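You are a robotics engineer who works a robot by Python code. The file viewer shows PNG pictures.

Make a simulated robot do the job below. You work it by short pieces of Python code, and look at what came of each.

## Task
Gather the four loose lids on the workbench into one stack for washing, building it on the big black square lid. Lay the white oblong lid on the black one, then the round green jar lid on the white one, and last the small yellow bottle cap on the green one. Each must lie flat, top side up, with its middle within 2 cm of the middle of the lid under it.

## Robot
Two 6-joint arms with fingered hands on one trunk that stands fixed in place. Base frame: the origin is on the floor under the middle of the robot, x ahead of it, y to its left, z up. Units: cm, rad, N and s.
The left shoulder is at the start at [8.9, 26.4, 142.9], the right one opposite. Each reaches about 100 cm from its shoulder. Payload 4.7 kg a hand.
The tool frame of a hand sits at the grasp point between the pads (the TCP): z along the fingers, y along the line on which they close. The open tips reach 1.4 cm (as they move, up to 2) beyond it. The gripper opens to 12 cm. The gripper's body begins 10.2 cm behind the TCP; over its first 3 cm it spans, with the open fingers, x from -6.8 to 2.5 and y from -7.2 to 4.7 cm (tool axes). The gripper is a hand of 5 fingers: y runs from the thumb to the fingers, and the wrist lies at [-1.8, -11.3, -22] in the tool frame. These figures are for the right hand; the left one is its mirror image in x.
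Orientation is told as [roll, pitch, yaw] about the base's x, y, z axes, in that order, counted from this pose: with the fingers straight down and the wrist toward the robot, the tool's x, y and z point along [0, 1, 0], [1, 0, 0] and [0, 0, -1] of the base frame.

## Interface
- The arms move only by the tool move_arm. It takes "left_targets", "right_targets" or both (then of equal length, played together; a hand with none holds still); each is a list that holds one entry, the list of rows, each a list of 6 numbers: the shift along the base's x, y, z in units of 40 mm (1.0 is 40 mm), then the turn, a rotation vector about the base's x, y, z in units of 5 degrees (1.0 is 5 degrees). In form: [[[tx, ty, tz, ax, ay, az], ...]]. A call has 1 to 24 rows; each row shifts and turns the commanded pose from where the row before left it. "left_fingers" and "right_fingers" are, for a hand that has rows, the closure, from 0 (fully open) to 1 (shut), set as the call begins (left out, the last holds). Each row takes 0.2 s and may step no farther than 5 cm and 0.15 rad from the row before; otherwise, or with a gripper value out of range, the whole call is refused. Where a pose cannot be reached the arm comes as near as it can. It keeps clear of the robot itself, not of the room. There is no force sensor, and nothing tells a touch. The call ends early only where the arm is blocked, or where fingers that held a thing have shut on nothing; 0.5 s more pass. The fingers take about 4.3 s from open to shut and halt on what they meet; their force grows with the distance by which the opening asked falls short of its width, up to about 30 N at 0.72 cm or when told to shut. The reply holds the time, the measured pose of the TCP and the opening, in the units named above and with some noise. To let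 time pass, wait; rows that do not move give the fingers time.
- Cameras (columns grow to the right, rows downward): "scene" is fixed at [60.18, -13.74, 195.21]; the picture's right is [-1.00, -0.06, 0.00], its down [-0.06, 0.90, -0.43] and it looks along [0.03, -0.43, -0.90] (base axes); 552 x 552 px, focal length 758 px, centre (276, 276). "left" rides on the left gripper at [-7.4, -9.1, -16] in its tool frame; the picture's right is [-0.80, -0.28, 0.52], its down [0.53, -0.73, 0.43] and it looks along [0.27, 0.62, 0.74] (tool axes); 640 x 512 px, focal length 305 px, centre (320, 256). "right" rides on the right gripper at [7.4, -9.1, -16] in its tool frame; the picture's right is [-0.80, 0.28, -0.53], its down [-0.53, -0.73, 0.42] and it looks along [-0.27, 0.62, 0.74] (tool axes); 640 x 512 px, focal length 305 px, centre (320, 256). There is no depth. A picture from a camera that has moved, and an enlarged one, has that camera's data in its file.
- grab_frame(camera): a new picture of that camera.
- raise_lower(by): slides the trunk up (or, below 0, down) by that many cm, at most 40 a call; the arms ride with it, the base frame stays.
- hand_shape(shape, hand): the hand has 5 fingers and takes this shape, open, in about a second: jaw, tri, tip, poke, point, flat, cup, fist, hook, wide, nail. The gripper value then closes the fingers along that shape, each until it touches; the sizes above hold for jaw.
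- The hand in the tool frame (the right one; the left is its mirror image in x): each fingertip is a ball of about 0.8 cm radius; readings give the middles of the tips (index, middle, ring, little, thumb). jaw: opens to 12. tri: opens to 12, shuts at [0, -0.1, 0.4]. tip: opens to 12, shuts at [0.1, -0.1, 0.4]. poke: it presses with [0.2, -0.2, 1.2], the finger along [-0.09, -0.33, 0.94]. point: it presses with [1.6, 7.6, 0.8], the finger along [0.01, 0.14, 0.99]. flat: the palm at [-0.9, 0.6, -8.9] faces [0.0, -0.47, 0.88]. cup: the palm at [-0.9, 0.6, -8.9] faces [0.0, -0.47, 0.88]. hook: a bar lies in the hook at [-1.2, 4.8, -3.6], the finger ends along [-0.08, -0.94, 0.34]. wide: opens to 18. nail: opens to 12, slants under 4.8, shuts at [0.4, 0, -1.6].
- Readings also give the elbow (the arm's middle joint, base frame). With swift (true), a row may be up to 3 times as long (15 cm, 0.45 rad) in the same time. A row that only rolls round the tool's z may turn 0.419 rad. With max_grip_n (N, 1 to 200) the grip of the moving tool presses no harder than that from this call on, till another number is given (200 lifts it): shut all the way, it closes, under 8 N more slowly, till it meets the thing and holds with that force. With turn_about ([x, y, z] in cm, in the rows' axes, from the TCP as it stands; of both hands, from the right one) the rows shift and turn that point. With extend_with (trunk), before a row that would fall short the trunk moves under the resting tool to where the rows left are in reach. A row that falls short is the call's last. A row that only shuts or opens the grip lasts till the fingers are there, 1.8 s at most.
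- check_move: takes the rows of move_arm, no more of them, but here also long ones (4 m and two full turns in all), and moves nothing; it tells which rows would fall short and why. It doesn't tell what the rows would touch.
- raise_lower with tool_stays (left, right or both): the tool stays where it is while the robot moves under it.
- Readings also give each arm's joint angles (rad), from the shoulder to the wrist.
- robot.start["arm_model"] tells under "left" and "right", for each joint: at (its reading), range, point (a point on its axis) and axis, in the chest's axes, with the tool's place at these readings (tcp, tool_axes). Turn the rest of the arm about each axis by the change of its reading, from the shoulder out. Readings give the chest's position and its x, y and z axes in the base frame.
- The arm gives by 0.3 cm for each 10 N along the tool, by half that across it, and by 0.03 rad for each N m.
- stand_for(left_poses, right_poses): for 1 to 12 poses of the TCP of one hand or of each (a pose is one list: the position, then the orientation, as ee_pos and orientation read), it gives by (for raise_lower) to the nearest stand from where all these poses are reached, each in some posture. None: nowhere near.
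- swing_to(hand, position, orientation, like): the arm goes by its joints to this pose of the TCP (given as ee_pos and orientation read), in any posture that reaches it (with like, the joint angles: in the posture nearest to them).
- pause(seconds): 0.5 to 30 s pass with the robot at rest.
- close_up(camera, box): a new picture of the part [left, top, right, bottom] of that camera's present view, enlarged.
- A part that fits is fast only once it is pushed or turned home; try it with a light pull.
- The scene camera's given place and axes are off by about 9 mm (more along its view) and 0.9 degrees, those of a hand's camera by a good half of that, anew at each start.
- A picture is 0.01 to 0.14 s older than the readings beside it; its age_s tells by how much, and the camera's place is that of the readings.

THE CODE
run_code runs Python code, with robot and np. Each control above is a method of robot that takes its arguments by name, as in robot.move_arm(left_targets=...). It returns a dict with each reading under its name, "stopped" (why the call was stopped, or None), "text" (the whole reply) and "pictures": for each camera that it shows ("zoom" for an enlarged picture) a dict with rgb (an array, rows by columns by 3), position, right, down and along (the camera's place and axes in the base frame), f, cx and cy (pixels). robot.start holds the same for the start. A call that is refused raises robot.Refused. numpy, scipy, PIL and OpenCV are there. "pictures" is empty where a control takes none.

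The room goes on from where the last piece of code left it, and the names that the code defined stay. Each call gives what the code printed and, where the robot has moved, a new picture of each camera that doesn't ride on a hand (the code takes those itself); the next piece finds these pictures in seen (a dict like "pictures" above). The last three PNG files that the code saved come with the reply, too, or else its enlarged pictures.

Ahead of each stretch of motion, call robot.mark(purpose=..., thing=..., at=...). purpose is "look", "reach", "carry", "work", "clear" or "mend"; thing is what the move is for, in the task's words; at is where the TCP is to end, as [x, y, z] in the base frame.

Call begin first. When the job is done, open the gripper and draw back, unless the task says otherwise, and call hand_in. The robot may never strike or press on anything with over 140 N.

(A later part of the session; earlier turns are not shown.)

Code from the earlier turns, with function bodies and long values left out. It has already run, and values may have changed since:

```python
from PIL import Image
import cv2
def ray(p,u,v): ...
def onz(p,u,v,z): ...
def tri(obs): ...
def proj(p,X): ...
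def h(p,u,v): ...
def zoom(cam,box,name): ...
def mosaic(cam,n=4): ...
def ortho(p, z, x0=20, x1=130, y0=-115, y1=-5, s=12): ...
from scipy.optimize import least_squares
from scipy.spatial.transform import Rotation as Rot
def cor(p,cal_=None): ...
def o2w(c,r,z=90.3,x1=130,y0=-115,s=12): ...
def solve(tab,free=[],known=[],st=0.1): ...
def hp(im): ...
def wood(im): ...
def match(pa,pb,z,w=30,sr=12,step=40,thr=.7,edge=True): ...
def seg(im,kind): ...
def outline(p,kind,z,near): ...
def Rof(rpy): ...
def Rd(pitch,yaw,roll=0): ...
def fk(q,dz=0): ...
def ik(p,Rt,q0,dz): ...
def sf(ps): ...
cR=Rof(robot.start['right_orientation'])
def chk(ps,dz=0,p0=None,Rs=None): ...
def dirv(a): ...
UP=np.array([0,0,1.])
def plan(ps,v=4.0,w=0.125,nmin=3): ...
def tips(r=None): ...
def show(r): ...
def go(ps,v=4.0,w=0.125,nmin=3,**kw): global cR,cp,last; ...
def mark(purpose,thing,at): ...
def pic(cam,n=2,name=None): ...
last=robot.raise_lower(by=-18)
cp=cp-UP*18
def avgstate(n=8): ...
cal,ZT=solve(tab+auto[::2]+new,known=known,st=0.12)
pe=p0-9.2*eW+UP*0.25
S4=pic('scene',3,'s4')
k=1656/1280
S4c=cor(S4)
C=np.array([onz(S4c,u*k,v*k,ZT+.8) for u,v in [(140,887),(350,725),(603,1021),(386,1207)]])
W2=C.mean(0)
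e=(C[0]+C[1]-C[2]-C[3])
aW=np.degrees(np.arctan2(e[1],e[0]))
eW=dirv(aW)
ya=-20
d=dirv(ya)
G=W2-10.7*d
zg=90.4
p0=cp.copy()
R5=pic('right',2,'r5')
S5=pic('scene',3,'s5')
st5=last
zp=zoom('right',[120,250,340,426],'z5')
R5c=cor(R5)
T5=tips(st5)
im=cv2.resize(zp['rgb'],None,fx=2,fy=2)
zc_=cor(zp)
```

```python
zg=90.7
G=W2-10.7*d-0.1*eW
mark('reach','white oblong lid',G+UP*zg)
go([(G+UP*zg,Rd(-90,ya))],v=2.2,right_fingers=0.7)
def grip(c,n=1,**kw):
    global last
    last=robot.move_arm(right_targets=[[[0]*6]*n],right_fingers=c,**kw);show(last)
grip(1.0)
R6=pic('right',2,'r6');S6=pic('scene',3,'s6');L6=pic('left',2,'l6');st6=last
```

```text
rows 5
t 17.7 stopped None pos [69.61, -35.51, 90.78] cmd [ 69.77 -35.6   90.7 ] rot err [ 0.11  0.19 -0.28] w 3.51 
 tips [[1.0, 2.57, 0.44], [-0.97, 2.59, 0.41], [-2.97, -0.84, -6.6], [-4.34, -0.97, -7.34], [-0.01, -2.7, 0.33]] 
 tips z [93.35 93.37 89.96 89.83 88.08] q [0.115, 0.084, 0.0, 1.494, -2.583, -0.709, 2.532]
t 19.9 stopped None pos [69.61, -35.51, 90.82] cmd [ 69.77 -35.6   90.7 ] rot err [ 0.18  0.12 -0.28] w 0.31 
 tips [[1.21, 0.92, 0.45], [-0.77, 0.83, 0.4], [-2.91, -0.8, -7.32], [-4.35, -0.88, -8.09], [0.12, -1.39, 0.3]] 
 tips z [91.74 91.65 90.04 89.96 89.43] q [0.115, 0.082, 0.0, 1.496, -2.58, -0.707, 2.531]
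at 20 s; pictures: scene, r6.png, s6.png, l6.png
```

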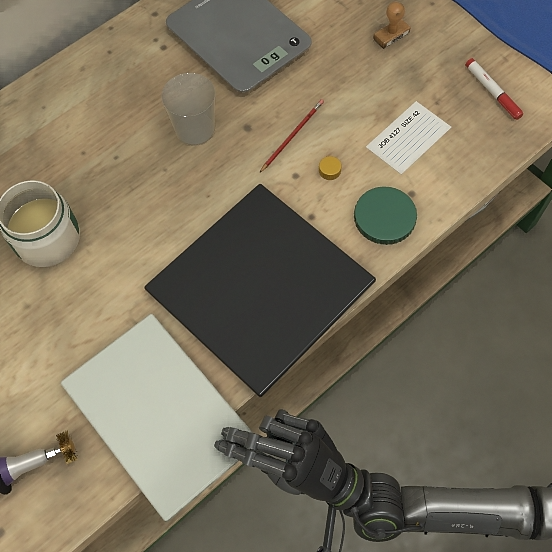

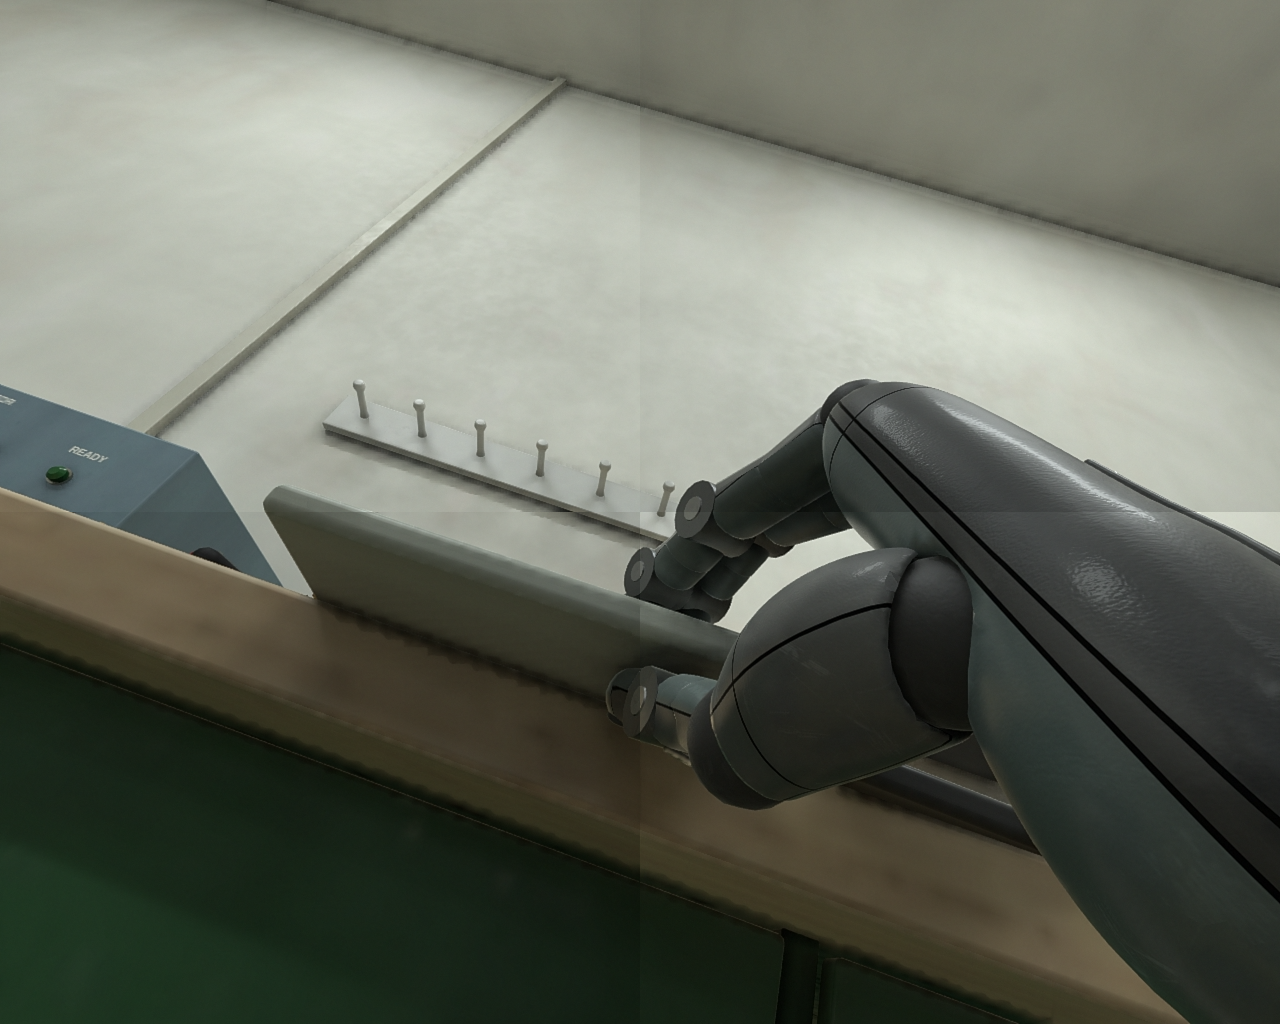

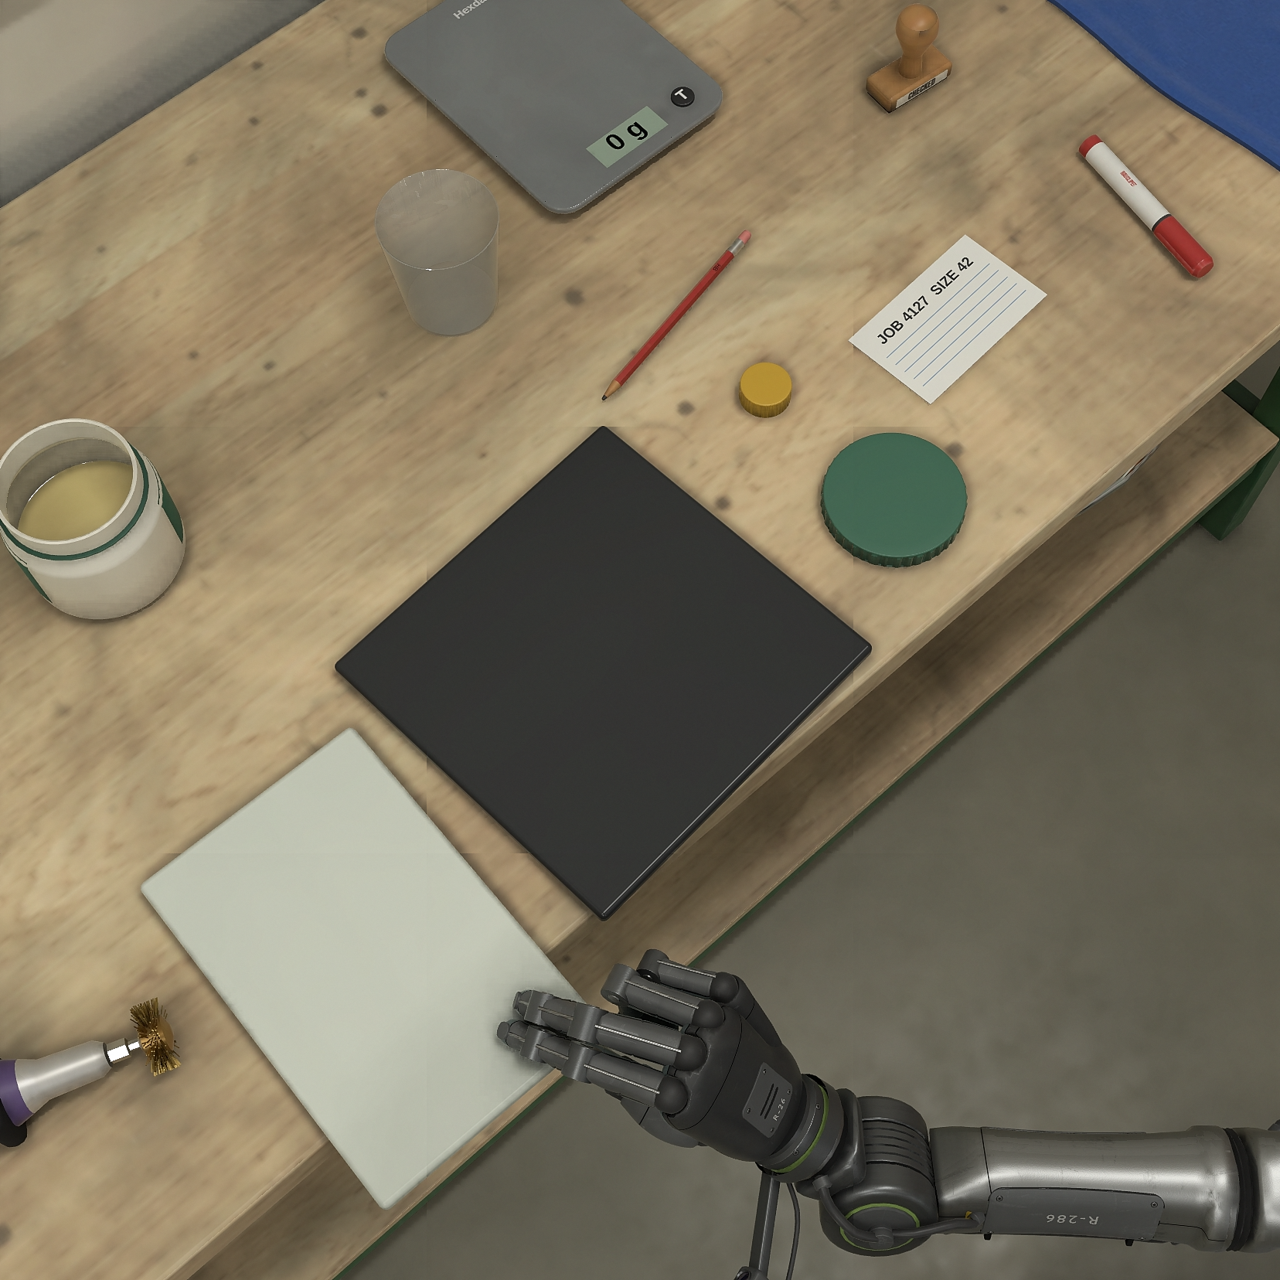

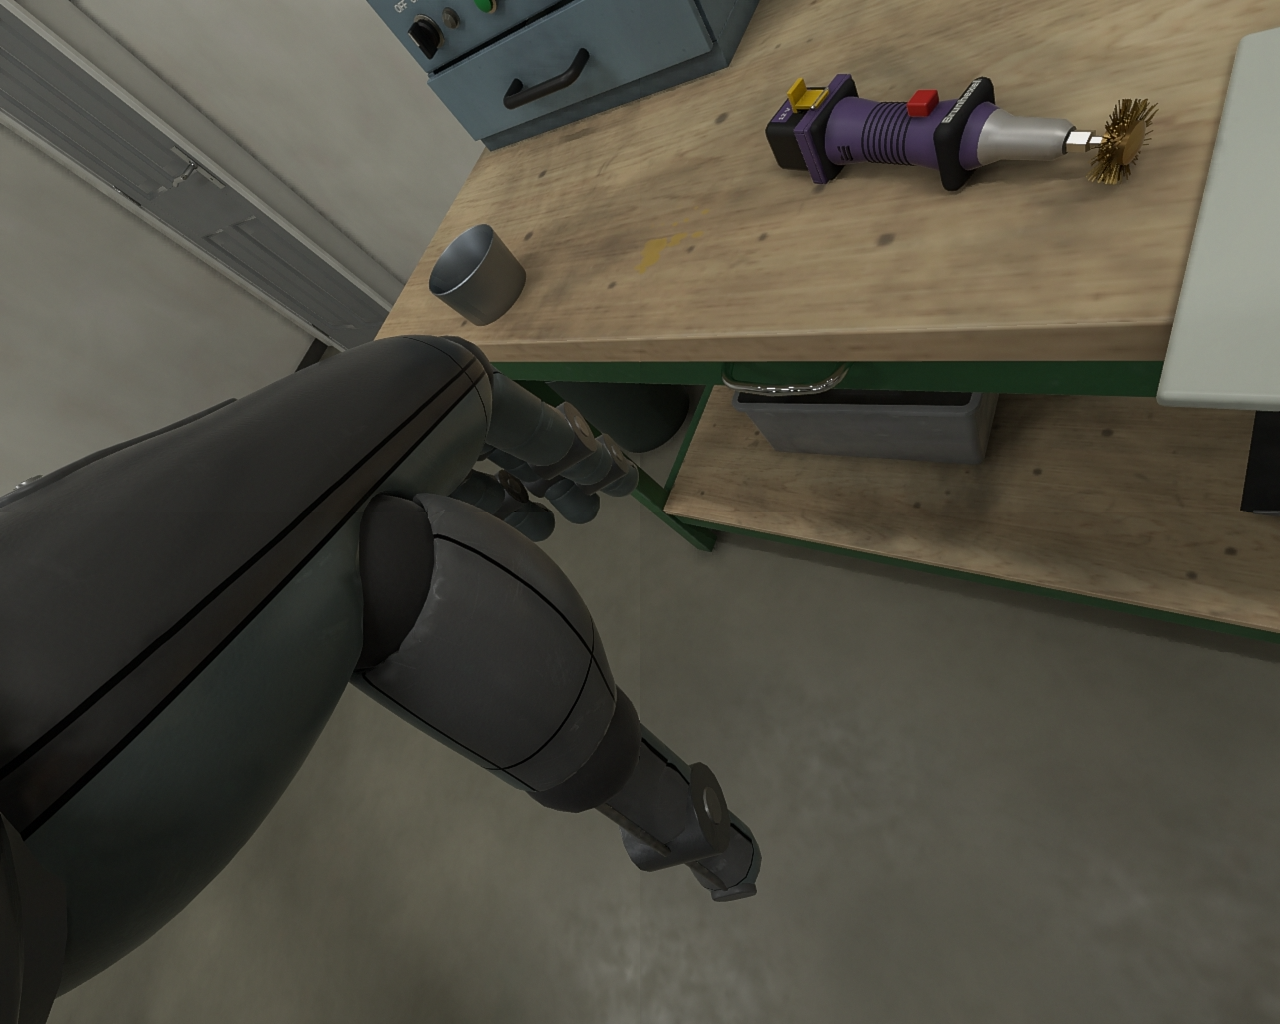

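```python
Bc=np.array([67.0,-59.2,0]);aB=-40.65;eB=dirv(aB)
yb=ya+(aB-aW)
G2=Bc-5.3*eB-10.8*dirv(yb)
mark('carry','white oblong lid',G2+UP*91.8)
go([(cp+UP*4,Rd(-93,ya))],v=1.3)
R7=pic('right',2,'r7');S7=pic('scene',3,'s7');L7=pic('left',2,'l7');st7=last
```

```text
rows 6
t 21.7 stopped None pos [69.64, -35.41, 94.95] cmd [ 69.77 -35.6   94.7 ] rot err [-0.12  0.15 -0.29] w 0.54 
 tips [[0.82, 1.06, 0.57], [-1.62, 0.82, 0.36], [-3.01, -0.44, -7.79], [-4.41, -0.63, -8.43], [0.0, -1.39, 0.38]] 
 tips z [96.04 95.79 94.12 93.91 93.58] q [0.126, 0.098, 0.0, 1.569, -2.562, -0.677, 2.494]
at 22 s; pictures: scene, r7.png, s7.png, l7.png
```

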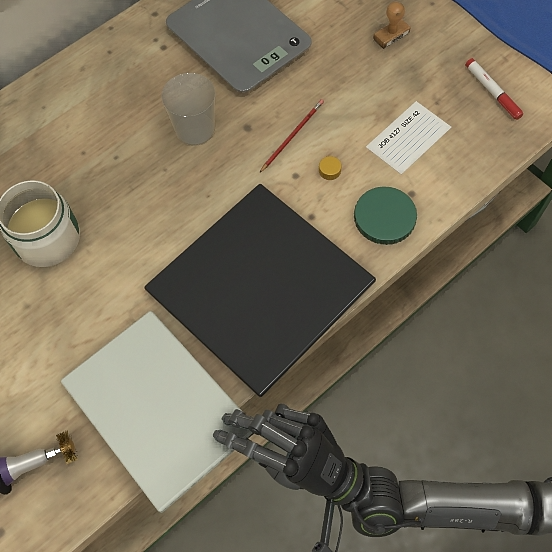

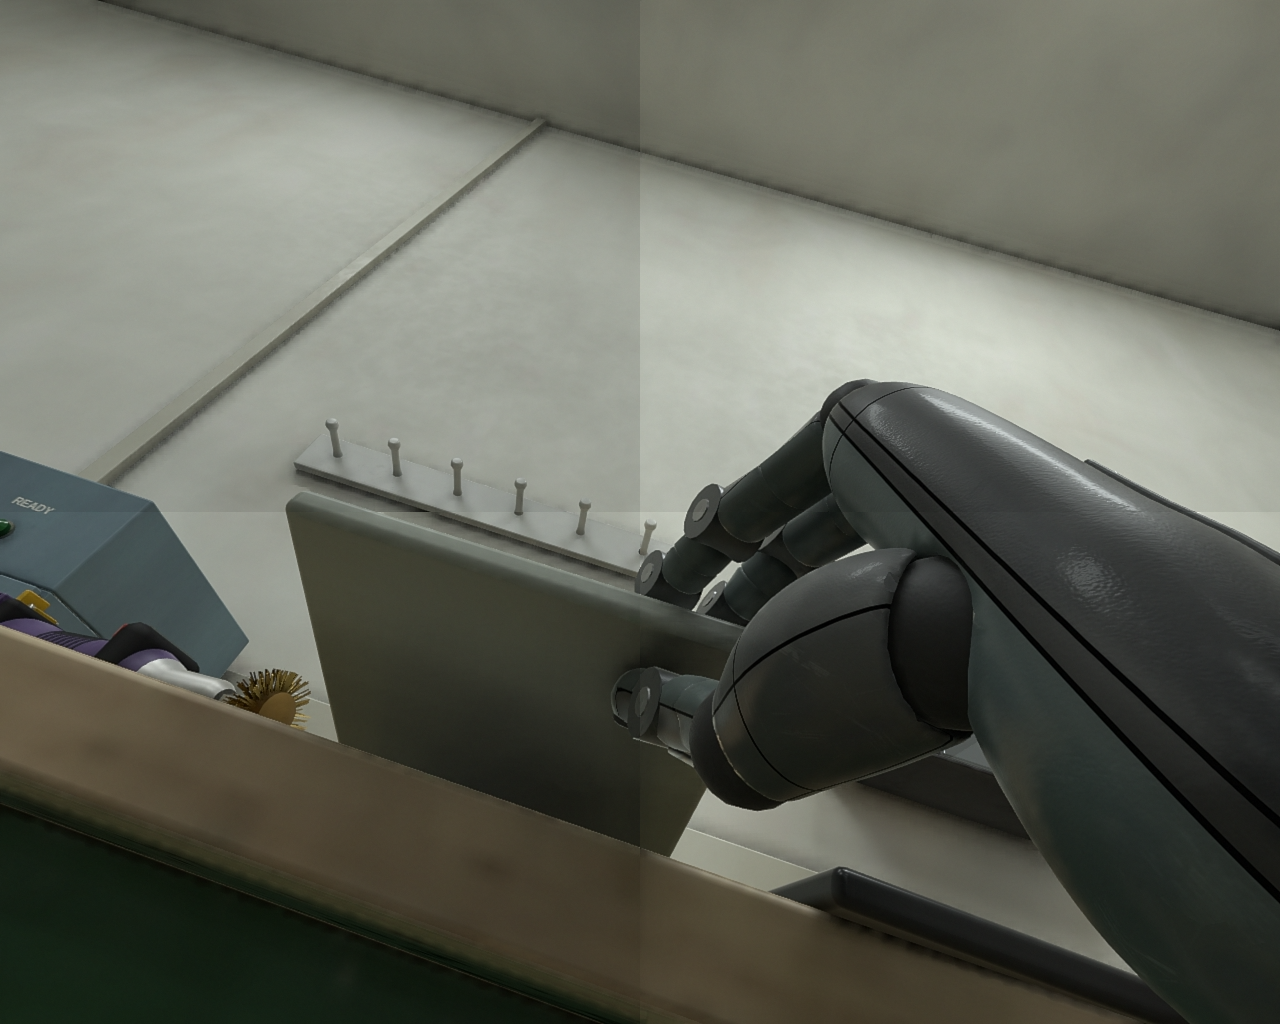

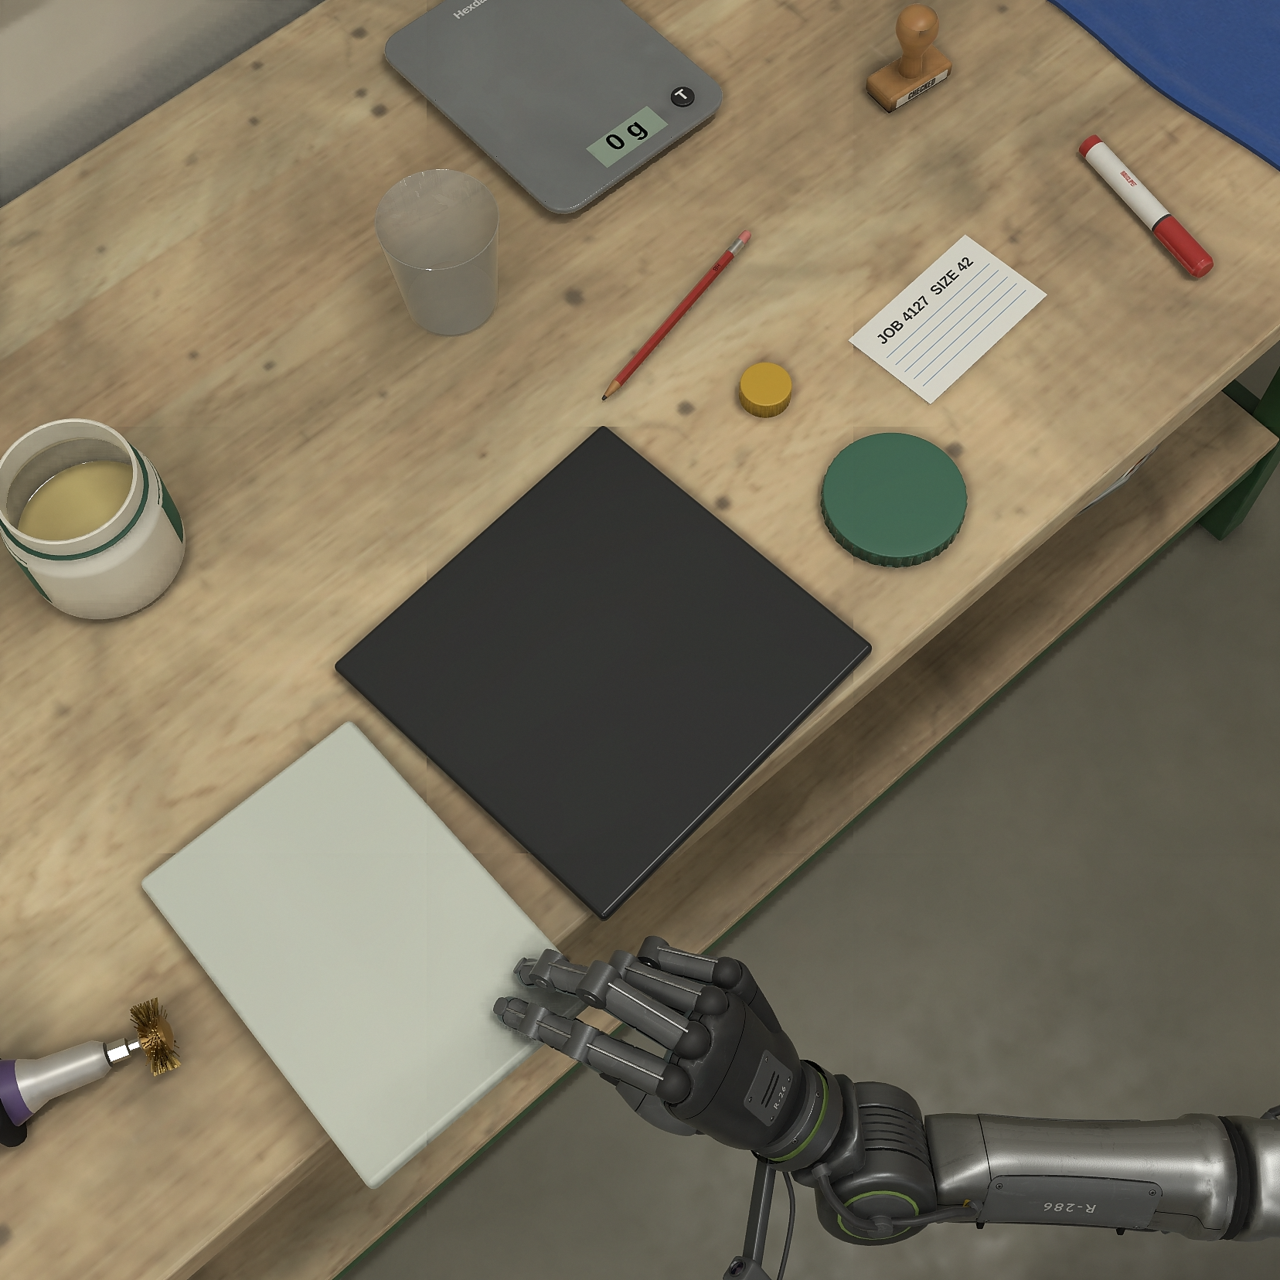

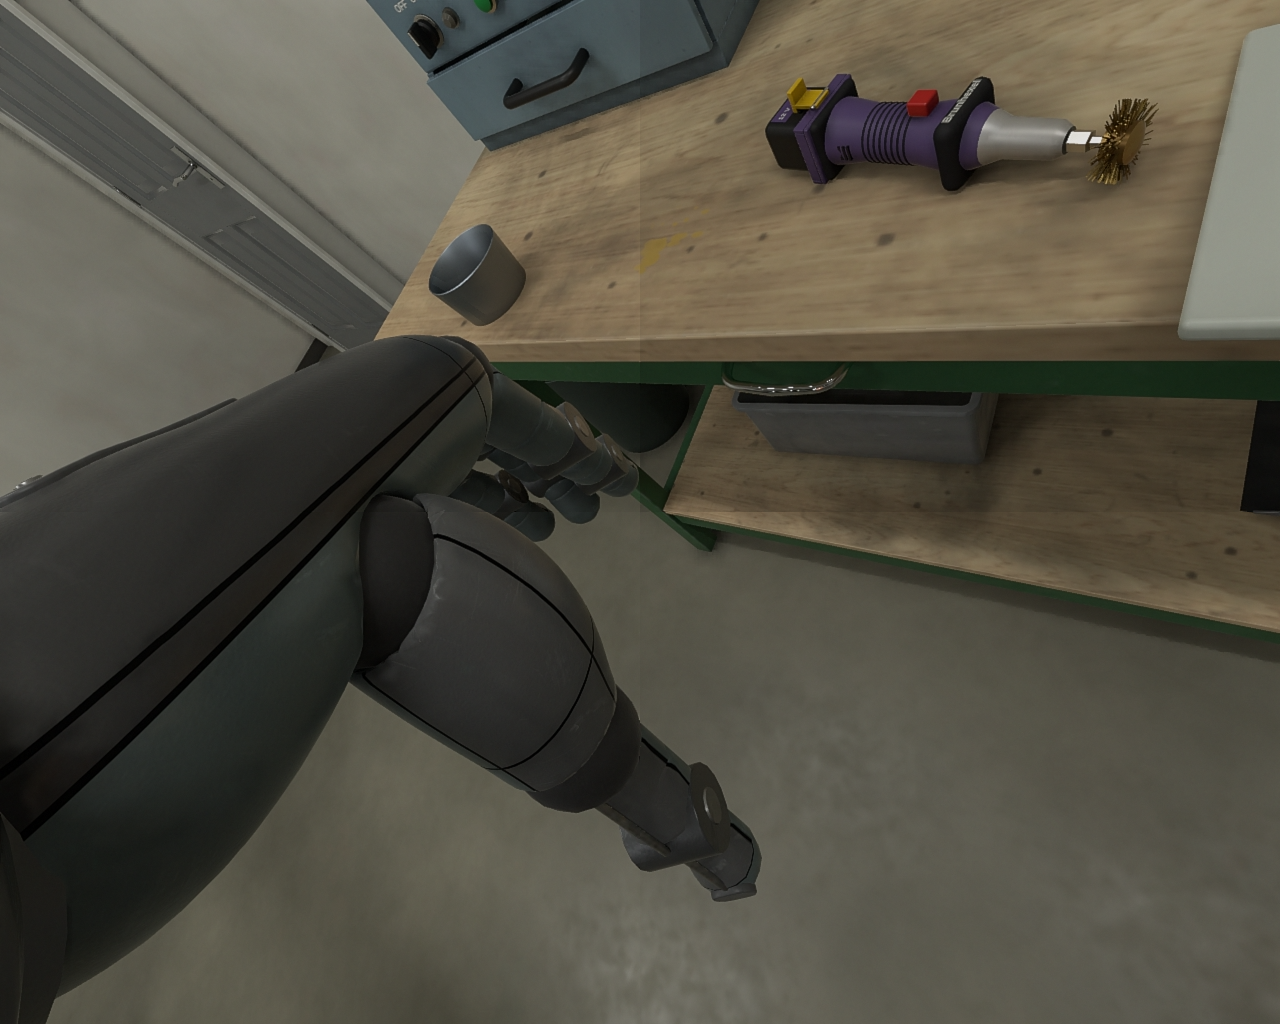

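```python
print('before far-left',tri([(cor(S6),140*k,887*k),(cor(L6),1241,38)]),'near-left',tri([(cor(S6),385*k,1209*k),(cor(L6),1157,398)]))
print('after far-left',tri([(cor(S7),141*k,883*k),(cor(L7),1247,33)]),'near-left',tri([(cor(S7),372*k,1188*k),(cor(L7),1178,329)]))
a=robot.close_up(camera='left',box=[590,0,640,40])['pictures']['zoom']['rgb']
b=cv2.resize(L6['rgb'][0:80,1180:1280],(640,512),interpolation=cv2.INTER_CUBIC)
Image.fromarray(np.hstack([b,a])).save('cmp.png')
zoom('scene',[190,380,300,490],'zf');zoom('right',[270,230,430,390],'zf2')
print(last['text'])
```

```text
before far-left (array([ 94.16, -42.59,  90.66]), [0.02, 0.02]) near-left (array([ 77.22, -24.76,  90.33]), [0.06, 0.06])
after far-left (array([ 94.08, -42.82,  90.79]), [0.0, 0.0]) near-left (array([ 77.29, -25.26,  95.13]), [0.1, 0.1])
zf (552, 552, 3) 3805.3 431.6 -521.9
zf2 (512, 640, 3) 975.2 224.0 83.2
t: 21.7
left_ee_pos: [70.77, -1.68, 107.96]
left_orientation: [0.001, 0.003, -0.002]
left_grip_width: 11.96
left_shape: jaw
left_fingertips: [[-0.71, 6.78, 0.39], [1.34, 6.87, 0.41], [3.36, 6.94, -0.02], [5.15, 6.66, -2.14], [0.05, -6.93, 0.34]]
left_joint angles: [1.047, -0.264, 0.0, 1.639, -0.318, -2.002, 0.255]
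left_elbow: [41.68, 9.18, 103.7]
right_ee_pos: [69.64, -35.41, 94.95]
right_orientation: [-3.085, -1.52, 2.731]
right_grip_width: 0.54
right_shape: tri
right_fingertips: [[0.82, 1.06, 0.57], [-1.62, 0.82, 0.36], [-3.01, -0.44, -7.79], [-4.41, -0.63, -8.43], [0.0, -1.39, 0.38]]
right_joint angles: [0.126, 0.098, 0.0, 1.569, -2.562, -0.677, 2.494]
right_elbow: [15.84, -30.72, 82.28]
right joints allow a turn about the tool's z of: [1.396, -0.524]
trunk travel left (down, up): [-71.5, 22.5]
chest position: [0.49, -0.19, 123.71]
chest axes: [[1.0, 0.0, -0.0042], [0.0, 1.0, 0.0014], [0.0042, -0.0014, 1.0]]
at 22 s; pictures: cmp.png, zf.png, zf2.png
```

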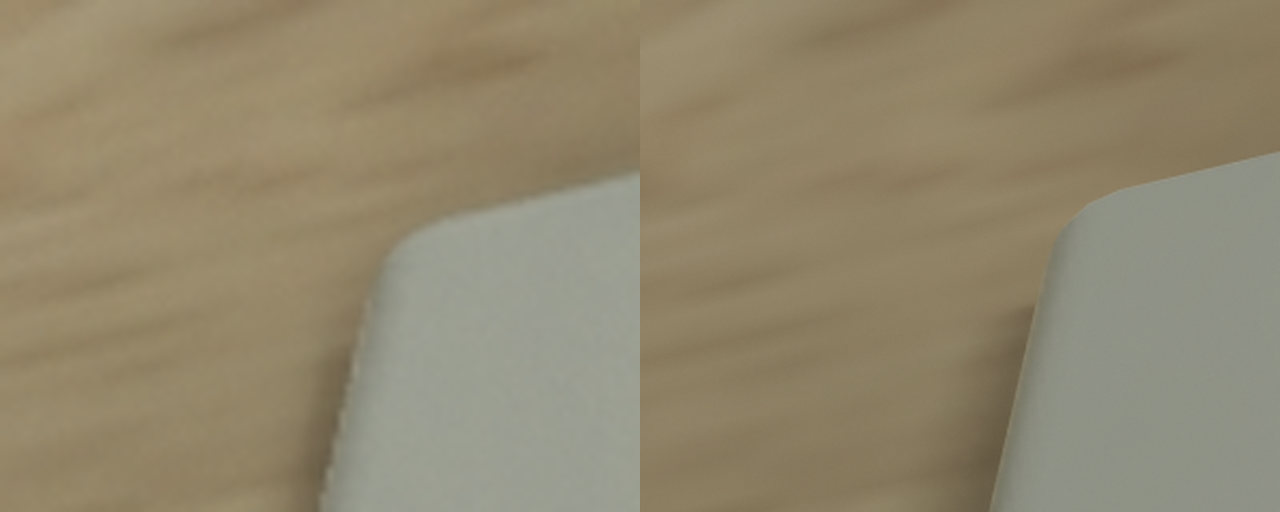

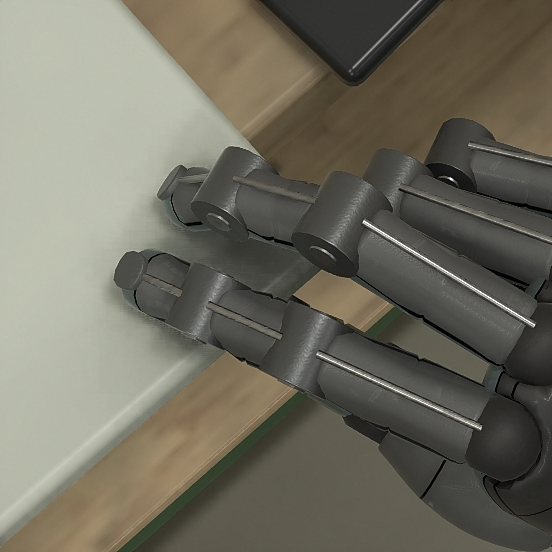

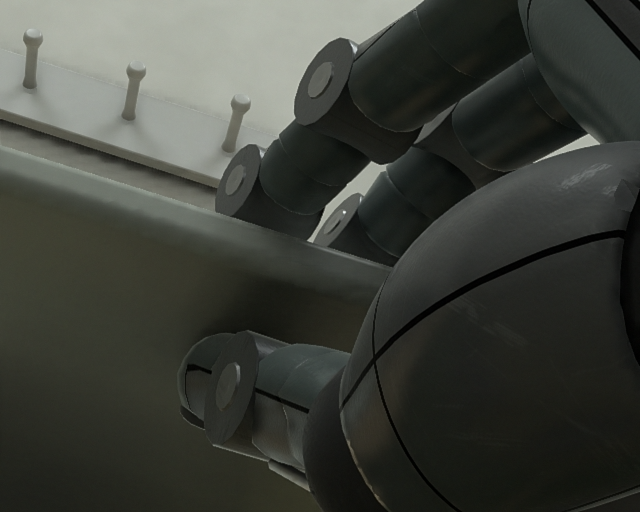

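```python
for pi in [-108,-120,-128]:
    print(pi,chk([(cp,Rd(pi,ya)),(cp+UP*2,Rd(pi,ya)),(G2+UP*97,Rd(pi,yb)),(G2+UP*92,Rd(-95,yb))]).split('\n')[0])
go([(cp+UP*0.3,Rd(-108,ya))],v=1.3,w=0.06)
R8=pic('right',2,'r8');S8=pic('scene',3,'s8');L8=pic('left',2,'l8');st8=last
```

```text
-108 every row is in reach
-120 every row is in reach
-128 every row is in reach
rows 7
t 23.7 stopped None pos [69.58, -35.4, 95.1] cmd [ 69.77 -35.6   95.  ] rot err [ 0.07 -0.   -0.28] w 0.39 
 tips [[0.91, 0.73, 0.52], [-1.15, 1.14, 0.64], [-3.01, -0.44, -7.79], [-4.41, -0.63, -8.43], [-0.55, -1.34, 0.22]] 
 tips z [95.96 96.38 92.27 91.89 93.89] q [0.223, 0.126, 0.0, 1.29, -2.765, -1.077, 2.704]
at 24 s; pictures: scene, r8.png, s8.png, l8.png
```

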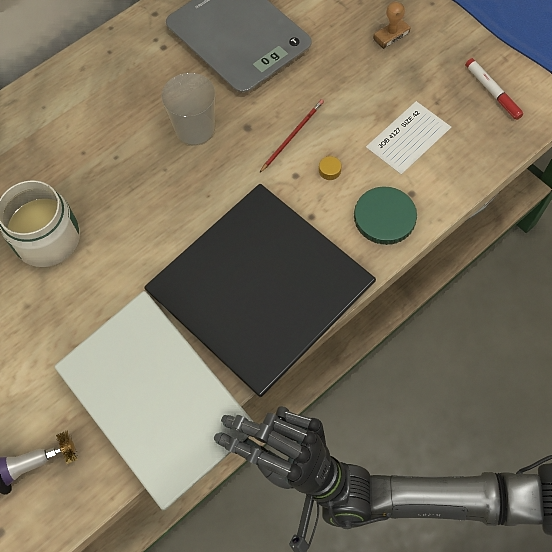

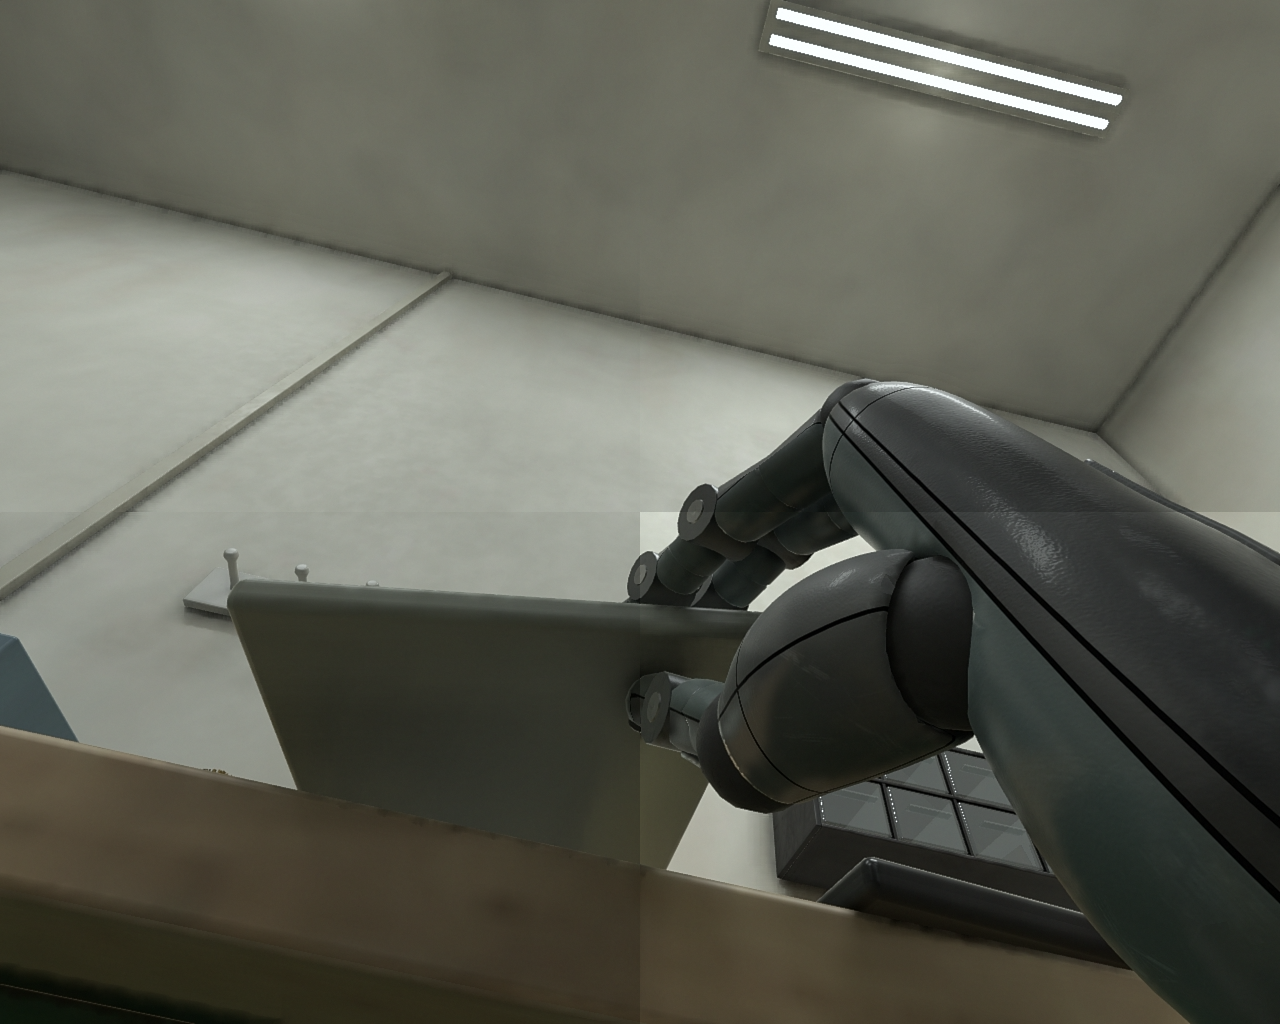

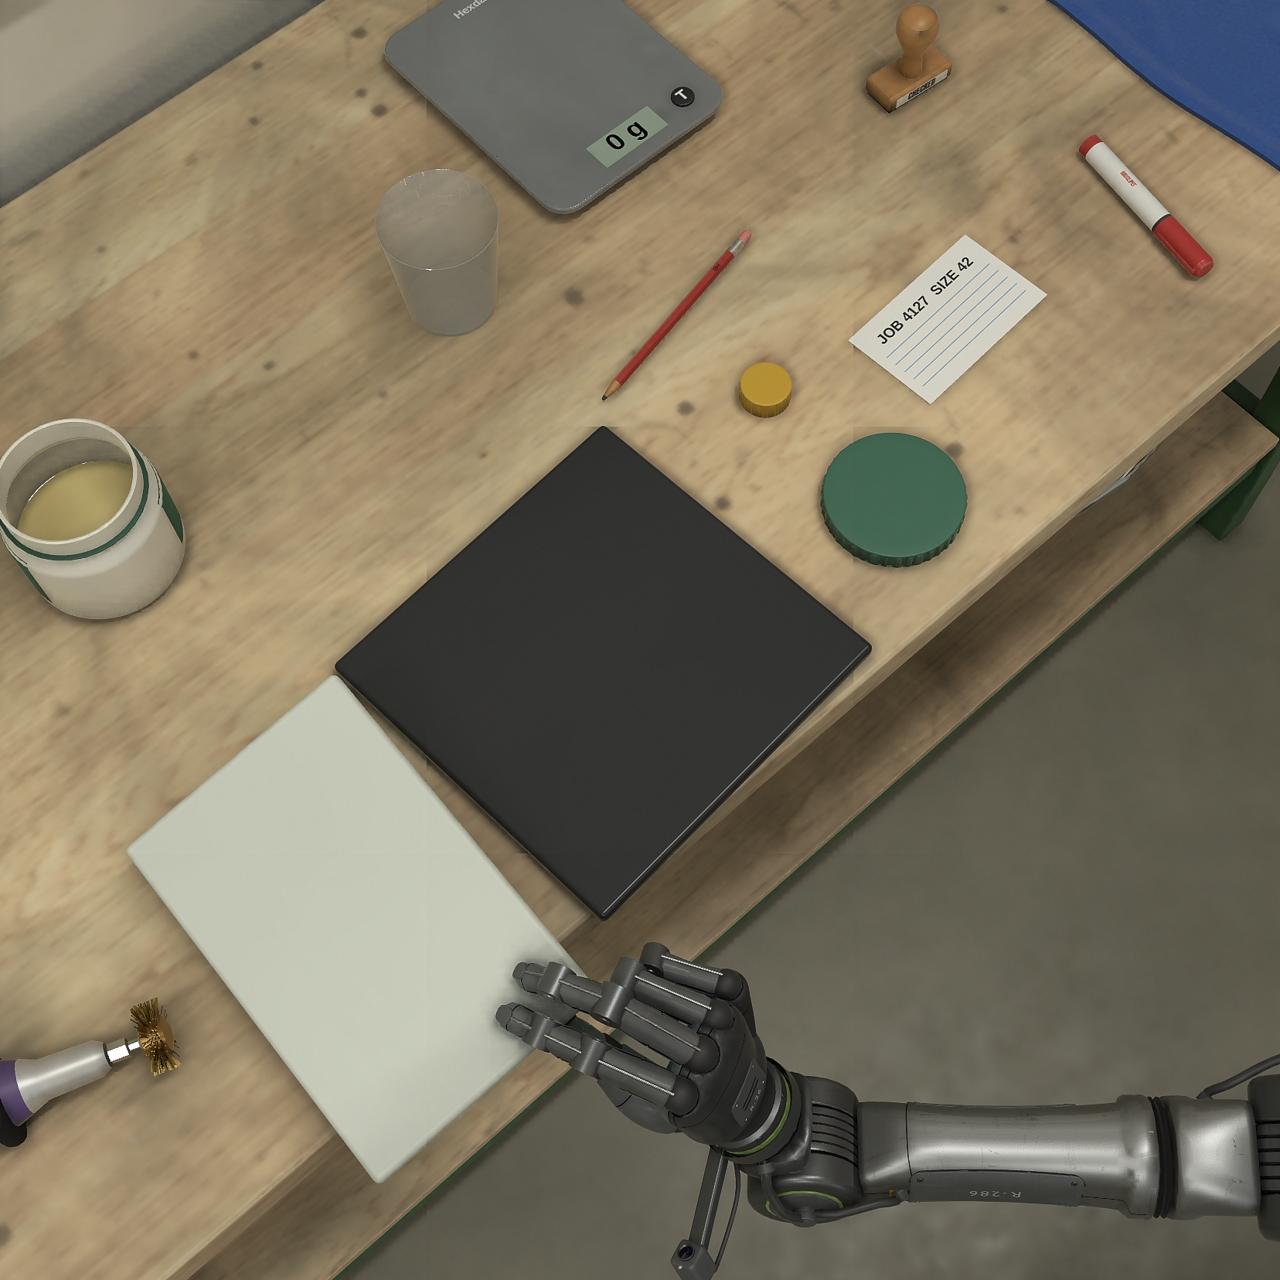

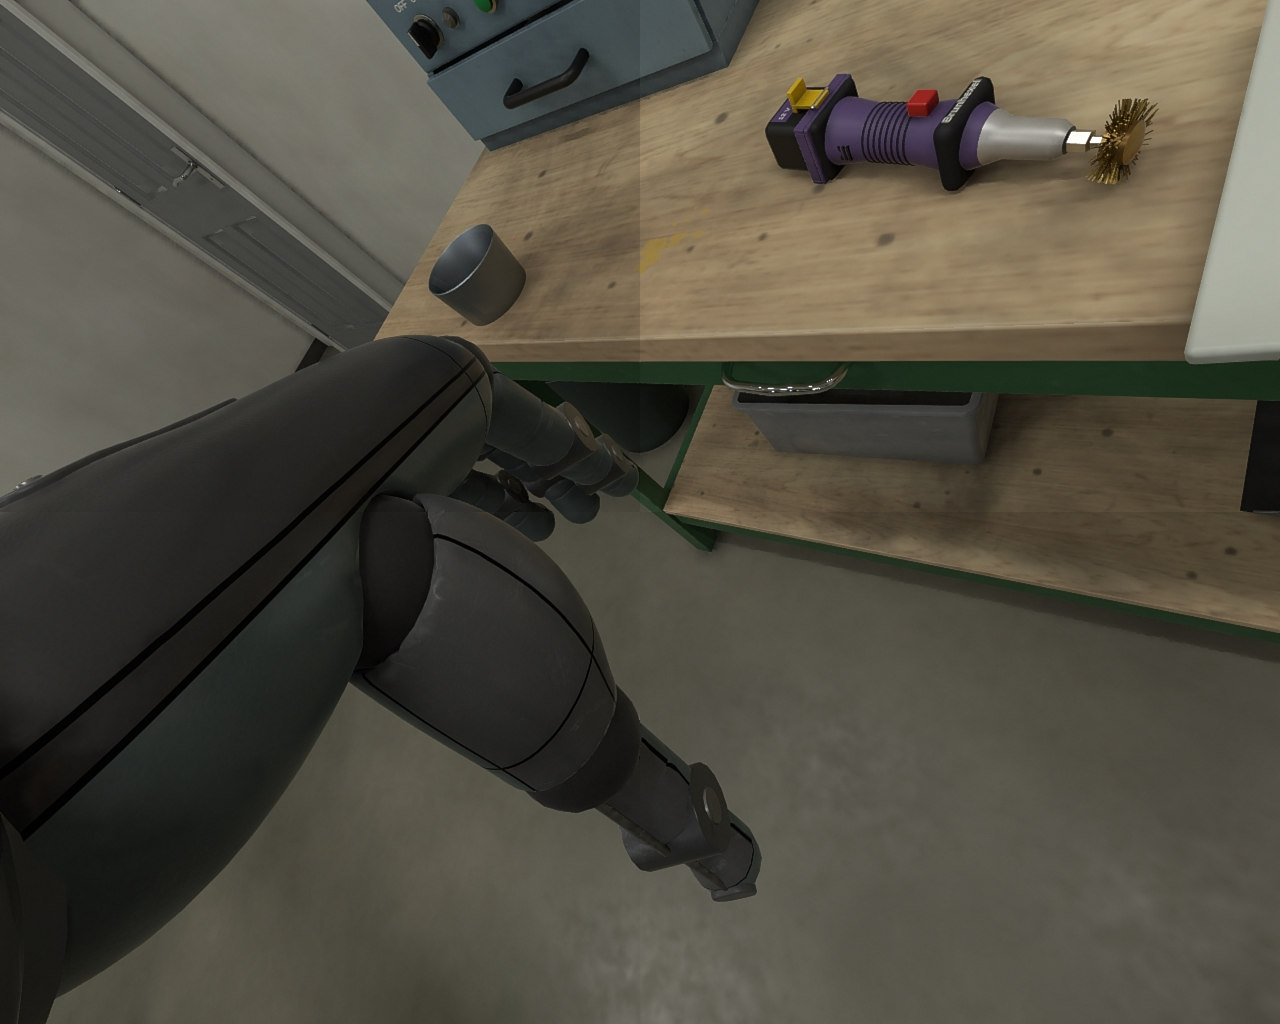

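```python
HL,HW=12.35,7.98
CO={'FL':[HL,HW,0],'FR':[HL,-HW,0],'NR':[-HL,-HW,0],'NL':[-HL,HW,0]}
def fitlid(pts,lines,st,x0):
    T=tips(st);g=((T[0]+T[1])/2+T[4])/2
    def f(x):
        Rm=Rot.from_euler('xyz',x[3:],degrees=True).as_matrix();r=[]
        for p,u,v,n in pts:
            o,dd=ray(cor(p),u,v);r+=list(np.cross(dd,x[:3]+Rm@CO[n]-o))
        for p,u,v,a,b in lines:
            o,dd=ray(cor(p),u,v);A=x[:3]+Rm@CO[a];B=x[:3]+Rm@CO[b];n=np.cross(dd,B-A);r.append((A-o)@n/np.linalg.norm(n))
        r.append((g-x[:3])@Rm[:,2]);return r
    s=least_squares(f,x0);x=s.x;Rm=Rot.from_euler('xyz',x[3:],degrees=True).as_matrix()
    print(x,'res',np.abs(s.fun).max(),{n:x[:3]+Rm@CO[n] for n in CO},'thumb in lid',Rm.T@(T[4]-x[:3]));return x[:3],Rm
lp,lR=fitlid([(S8,127*k,850*k,'FL'),(S8,335*k,674*k,'FR'),(S8,379*k,1183*k,'NL'),(L8,1185,355,'NL'),(R8,231,593,'NL')],[(L8,1268,0,'FL','NL'),(L8,1279,350,'NL','NR'),(R8,700,622,'NL','NR')],st8,[80,-39,94,0,0,-46])
```

```text
[ 79.86 -40.11  95.    -9.51  -3.59 -46.67] res 0.09536645701008695 {'FL': array([ 94.1 , -43.74,  94.46]), 'FR': array([ 82.54, -54.42,  97.09]), 'NR': array([ 65.62, -36.49,  95.55]), 'NL': array([ 77.19, -25.81,  92.92])} thumb in lid [-9.73 -4.32 -1.23]
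at 24 s; pictures: none, as the robot has not moved
```

```python
def handfor(lp,lR,tp,tR):
    D=tR@lR.T;return tp+D@(cp-lp),D@cR
def E(r,p,y): return Rot.from_euler('xyz',[r,p,y],degrees=True).as_matrix()
tp=Bc-5.0*eB
hp1,hR1=handfor(lp,lR,tp+UP*94.6,E(-2,-1,aB))
hpm,hRm=handfor(lp,lR,(tp+lp*[1,1,0])/2+UP*96,E(-6,-3,(aB+aW)/2))
print(hp1,hR1[:,2])
go([(hpm,hRm),(hp1,hR1)],v=2.2,w=0.06)
R9=pic('right',2,'r9');S9=pic('scene',3,'s9');st9=last
```

```text
[ 52.69 -52.56  94.5 ] [ 0.91 -0.27  0.32]
rows 14
t 27.4 stopped None pos [52.47, -52.39, 94.8] cmd [ 52.69 -52.56  94.5 ] rot err [ 0.21  0.12 -0.22] w 0.41 
 tips [[0.8, 1.0, 0.46], [-1.15, 0.89, 0.48], [-3.01, -0.44, -7.79], [-4.41, -0.63, -8.43], [-0.09, -1.42, 0.32]] 
 tips z [96.   95.63 91.47 90.89 93.56] q [-0.138, 0.429, 0.0, 1.543, -2.468, -1.168, 2.964]
at 27 s; pictures: scene, r9.png, s9.png
```

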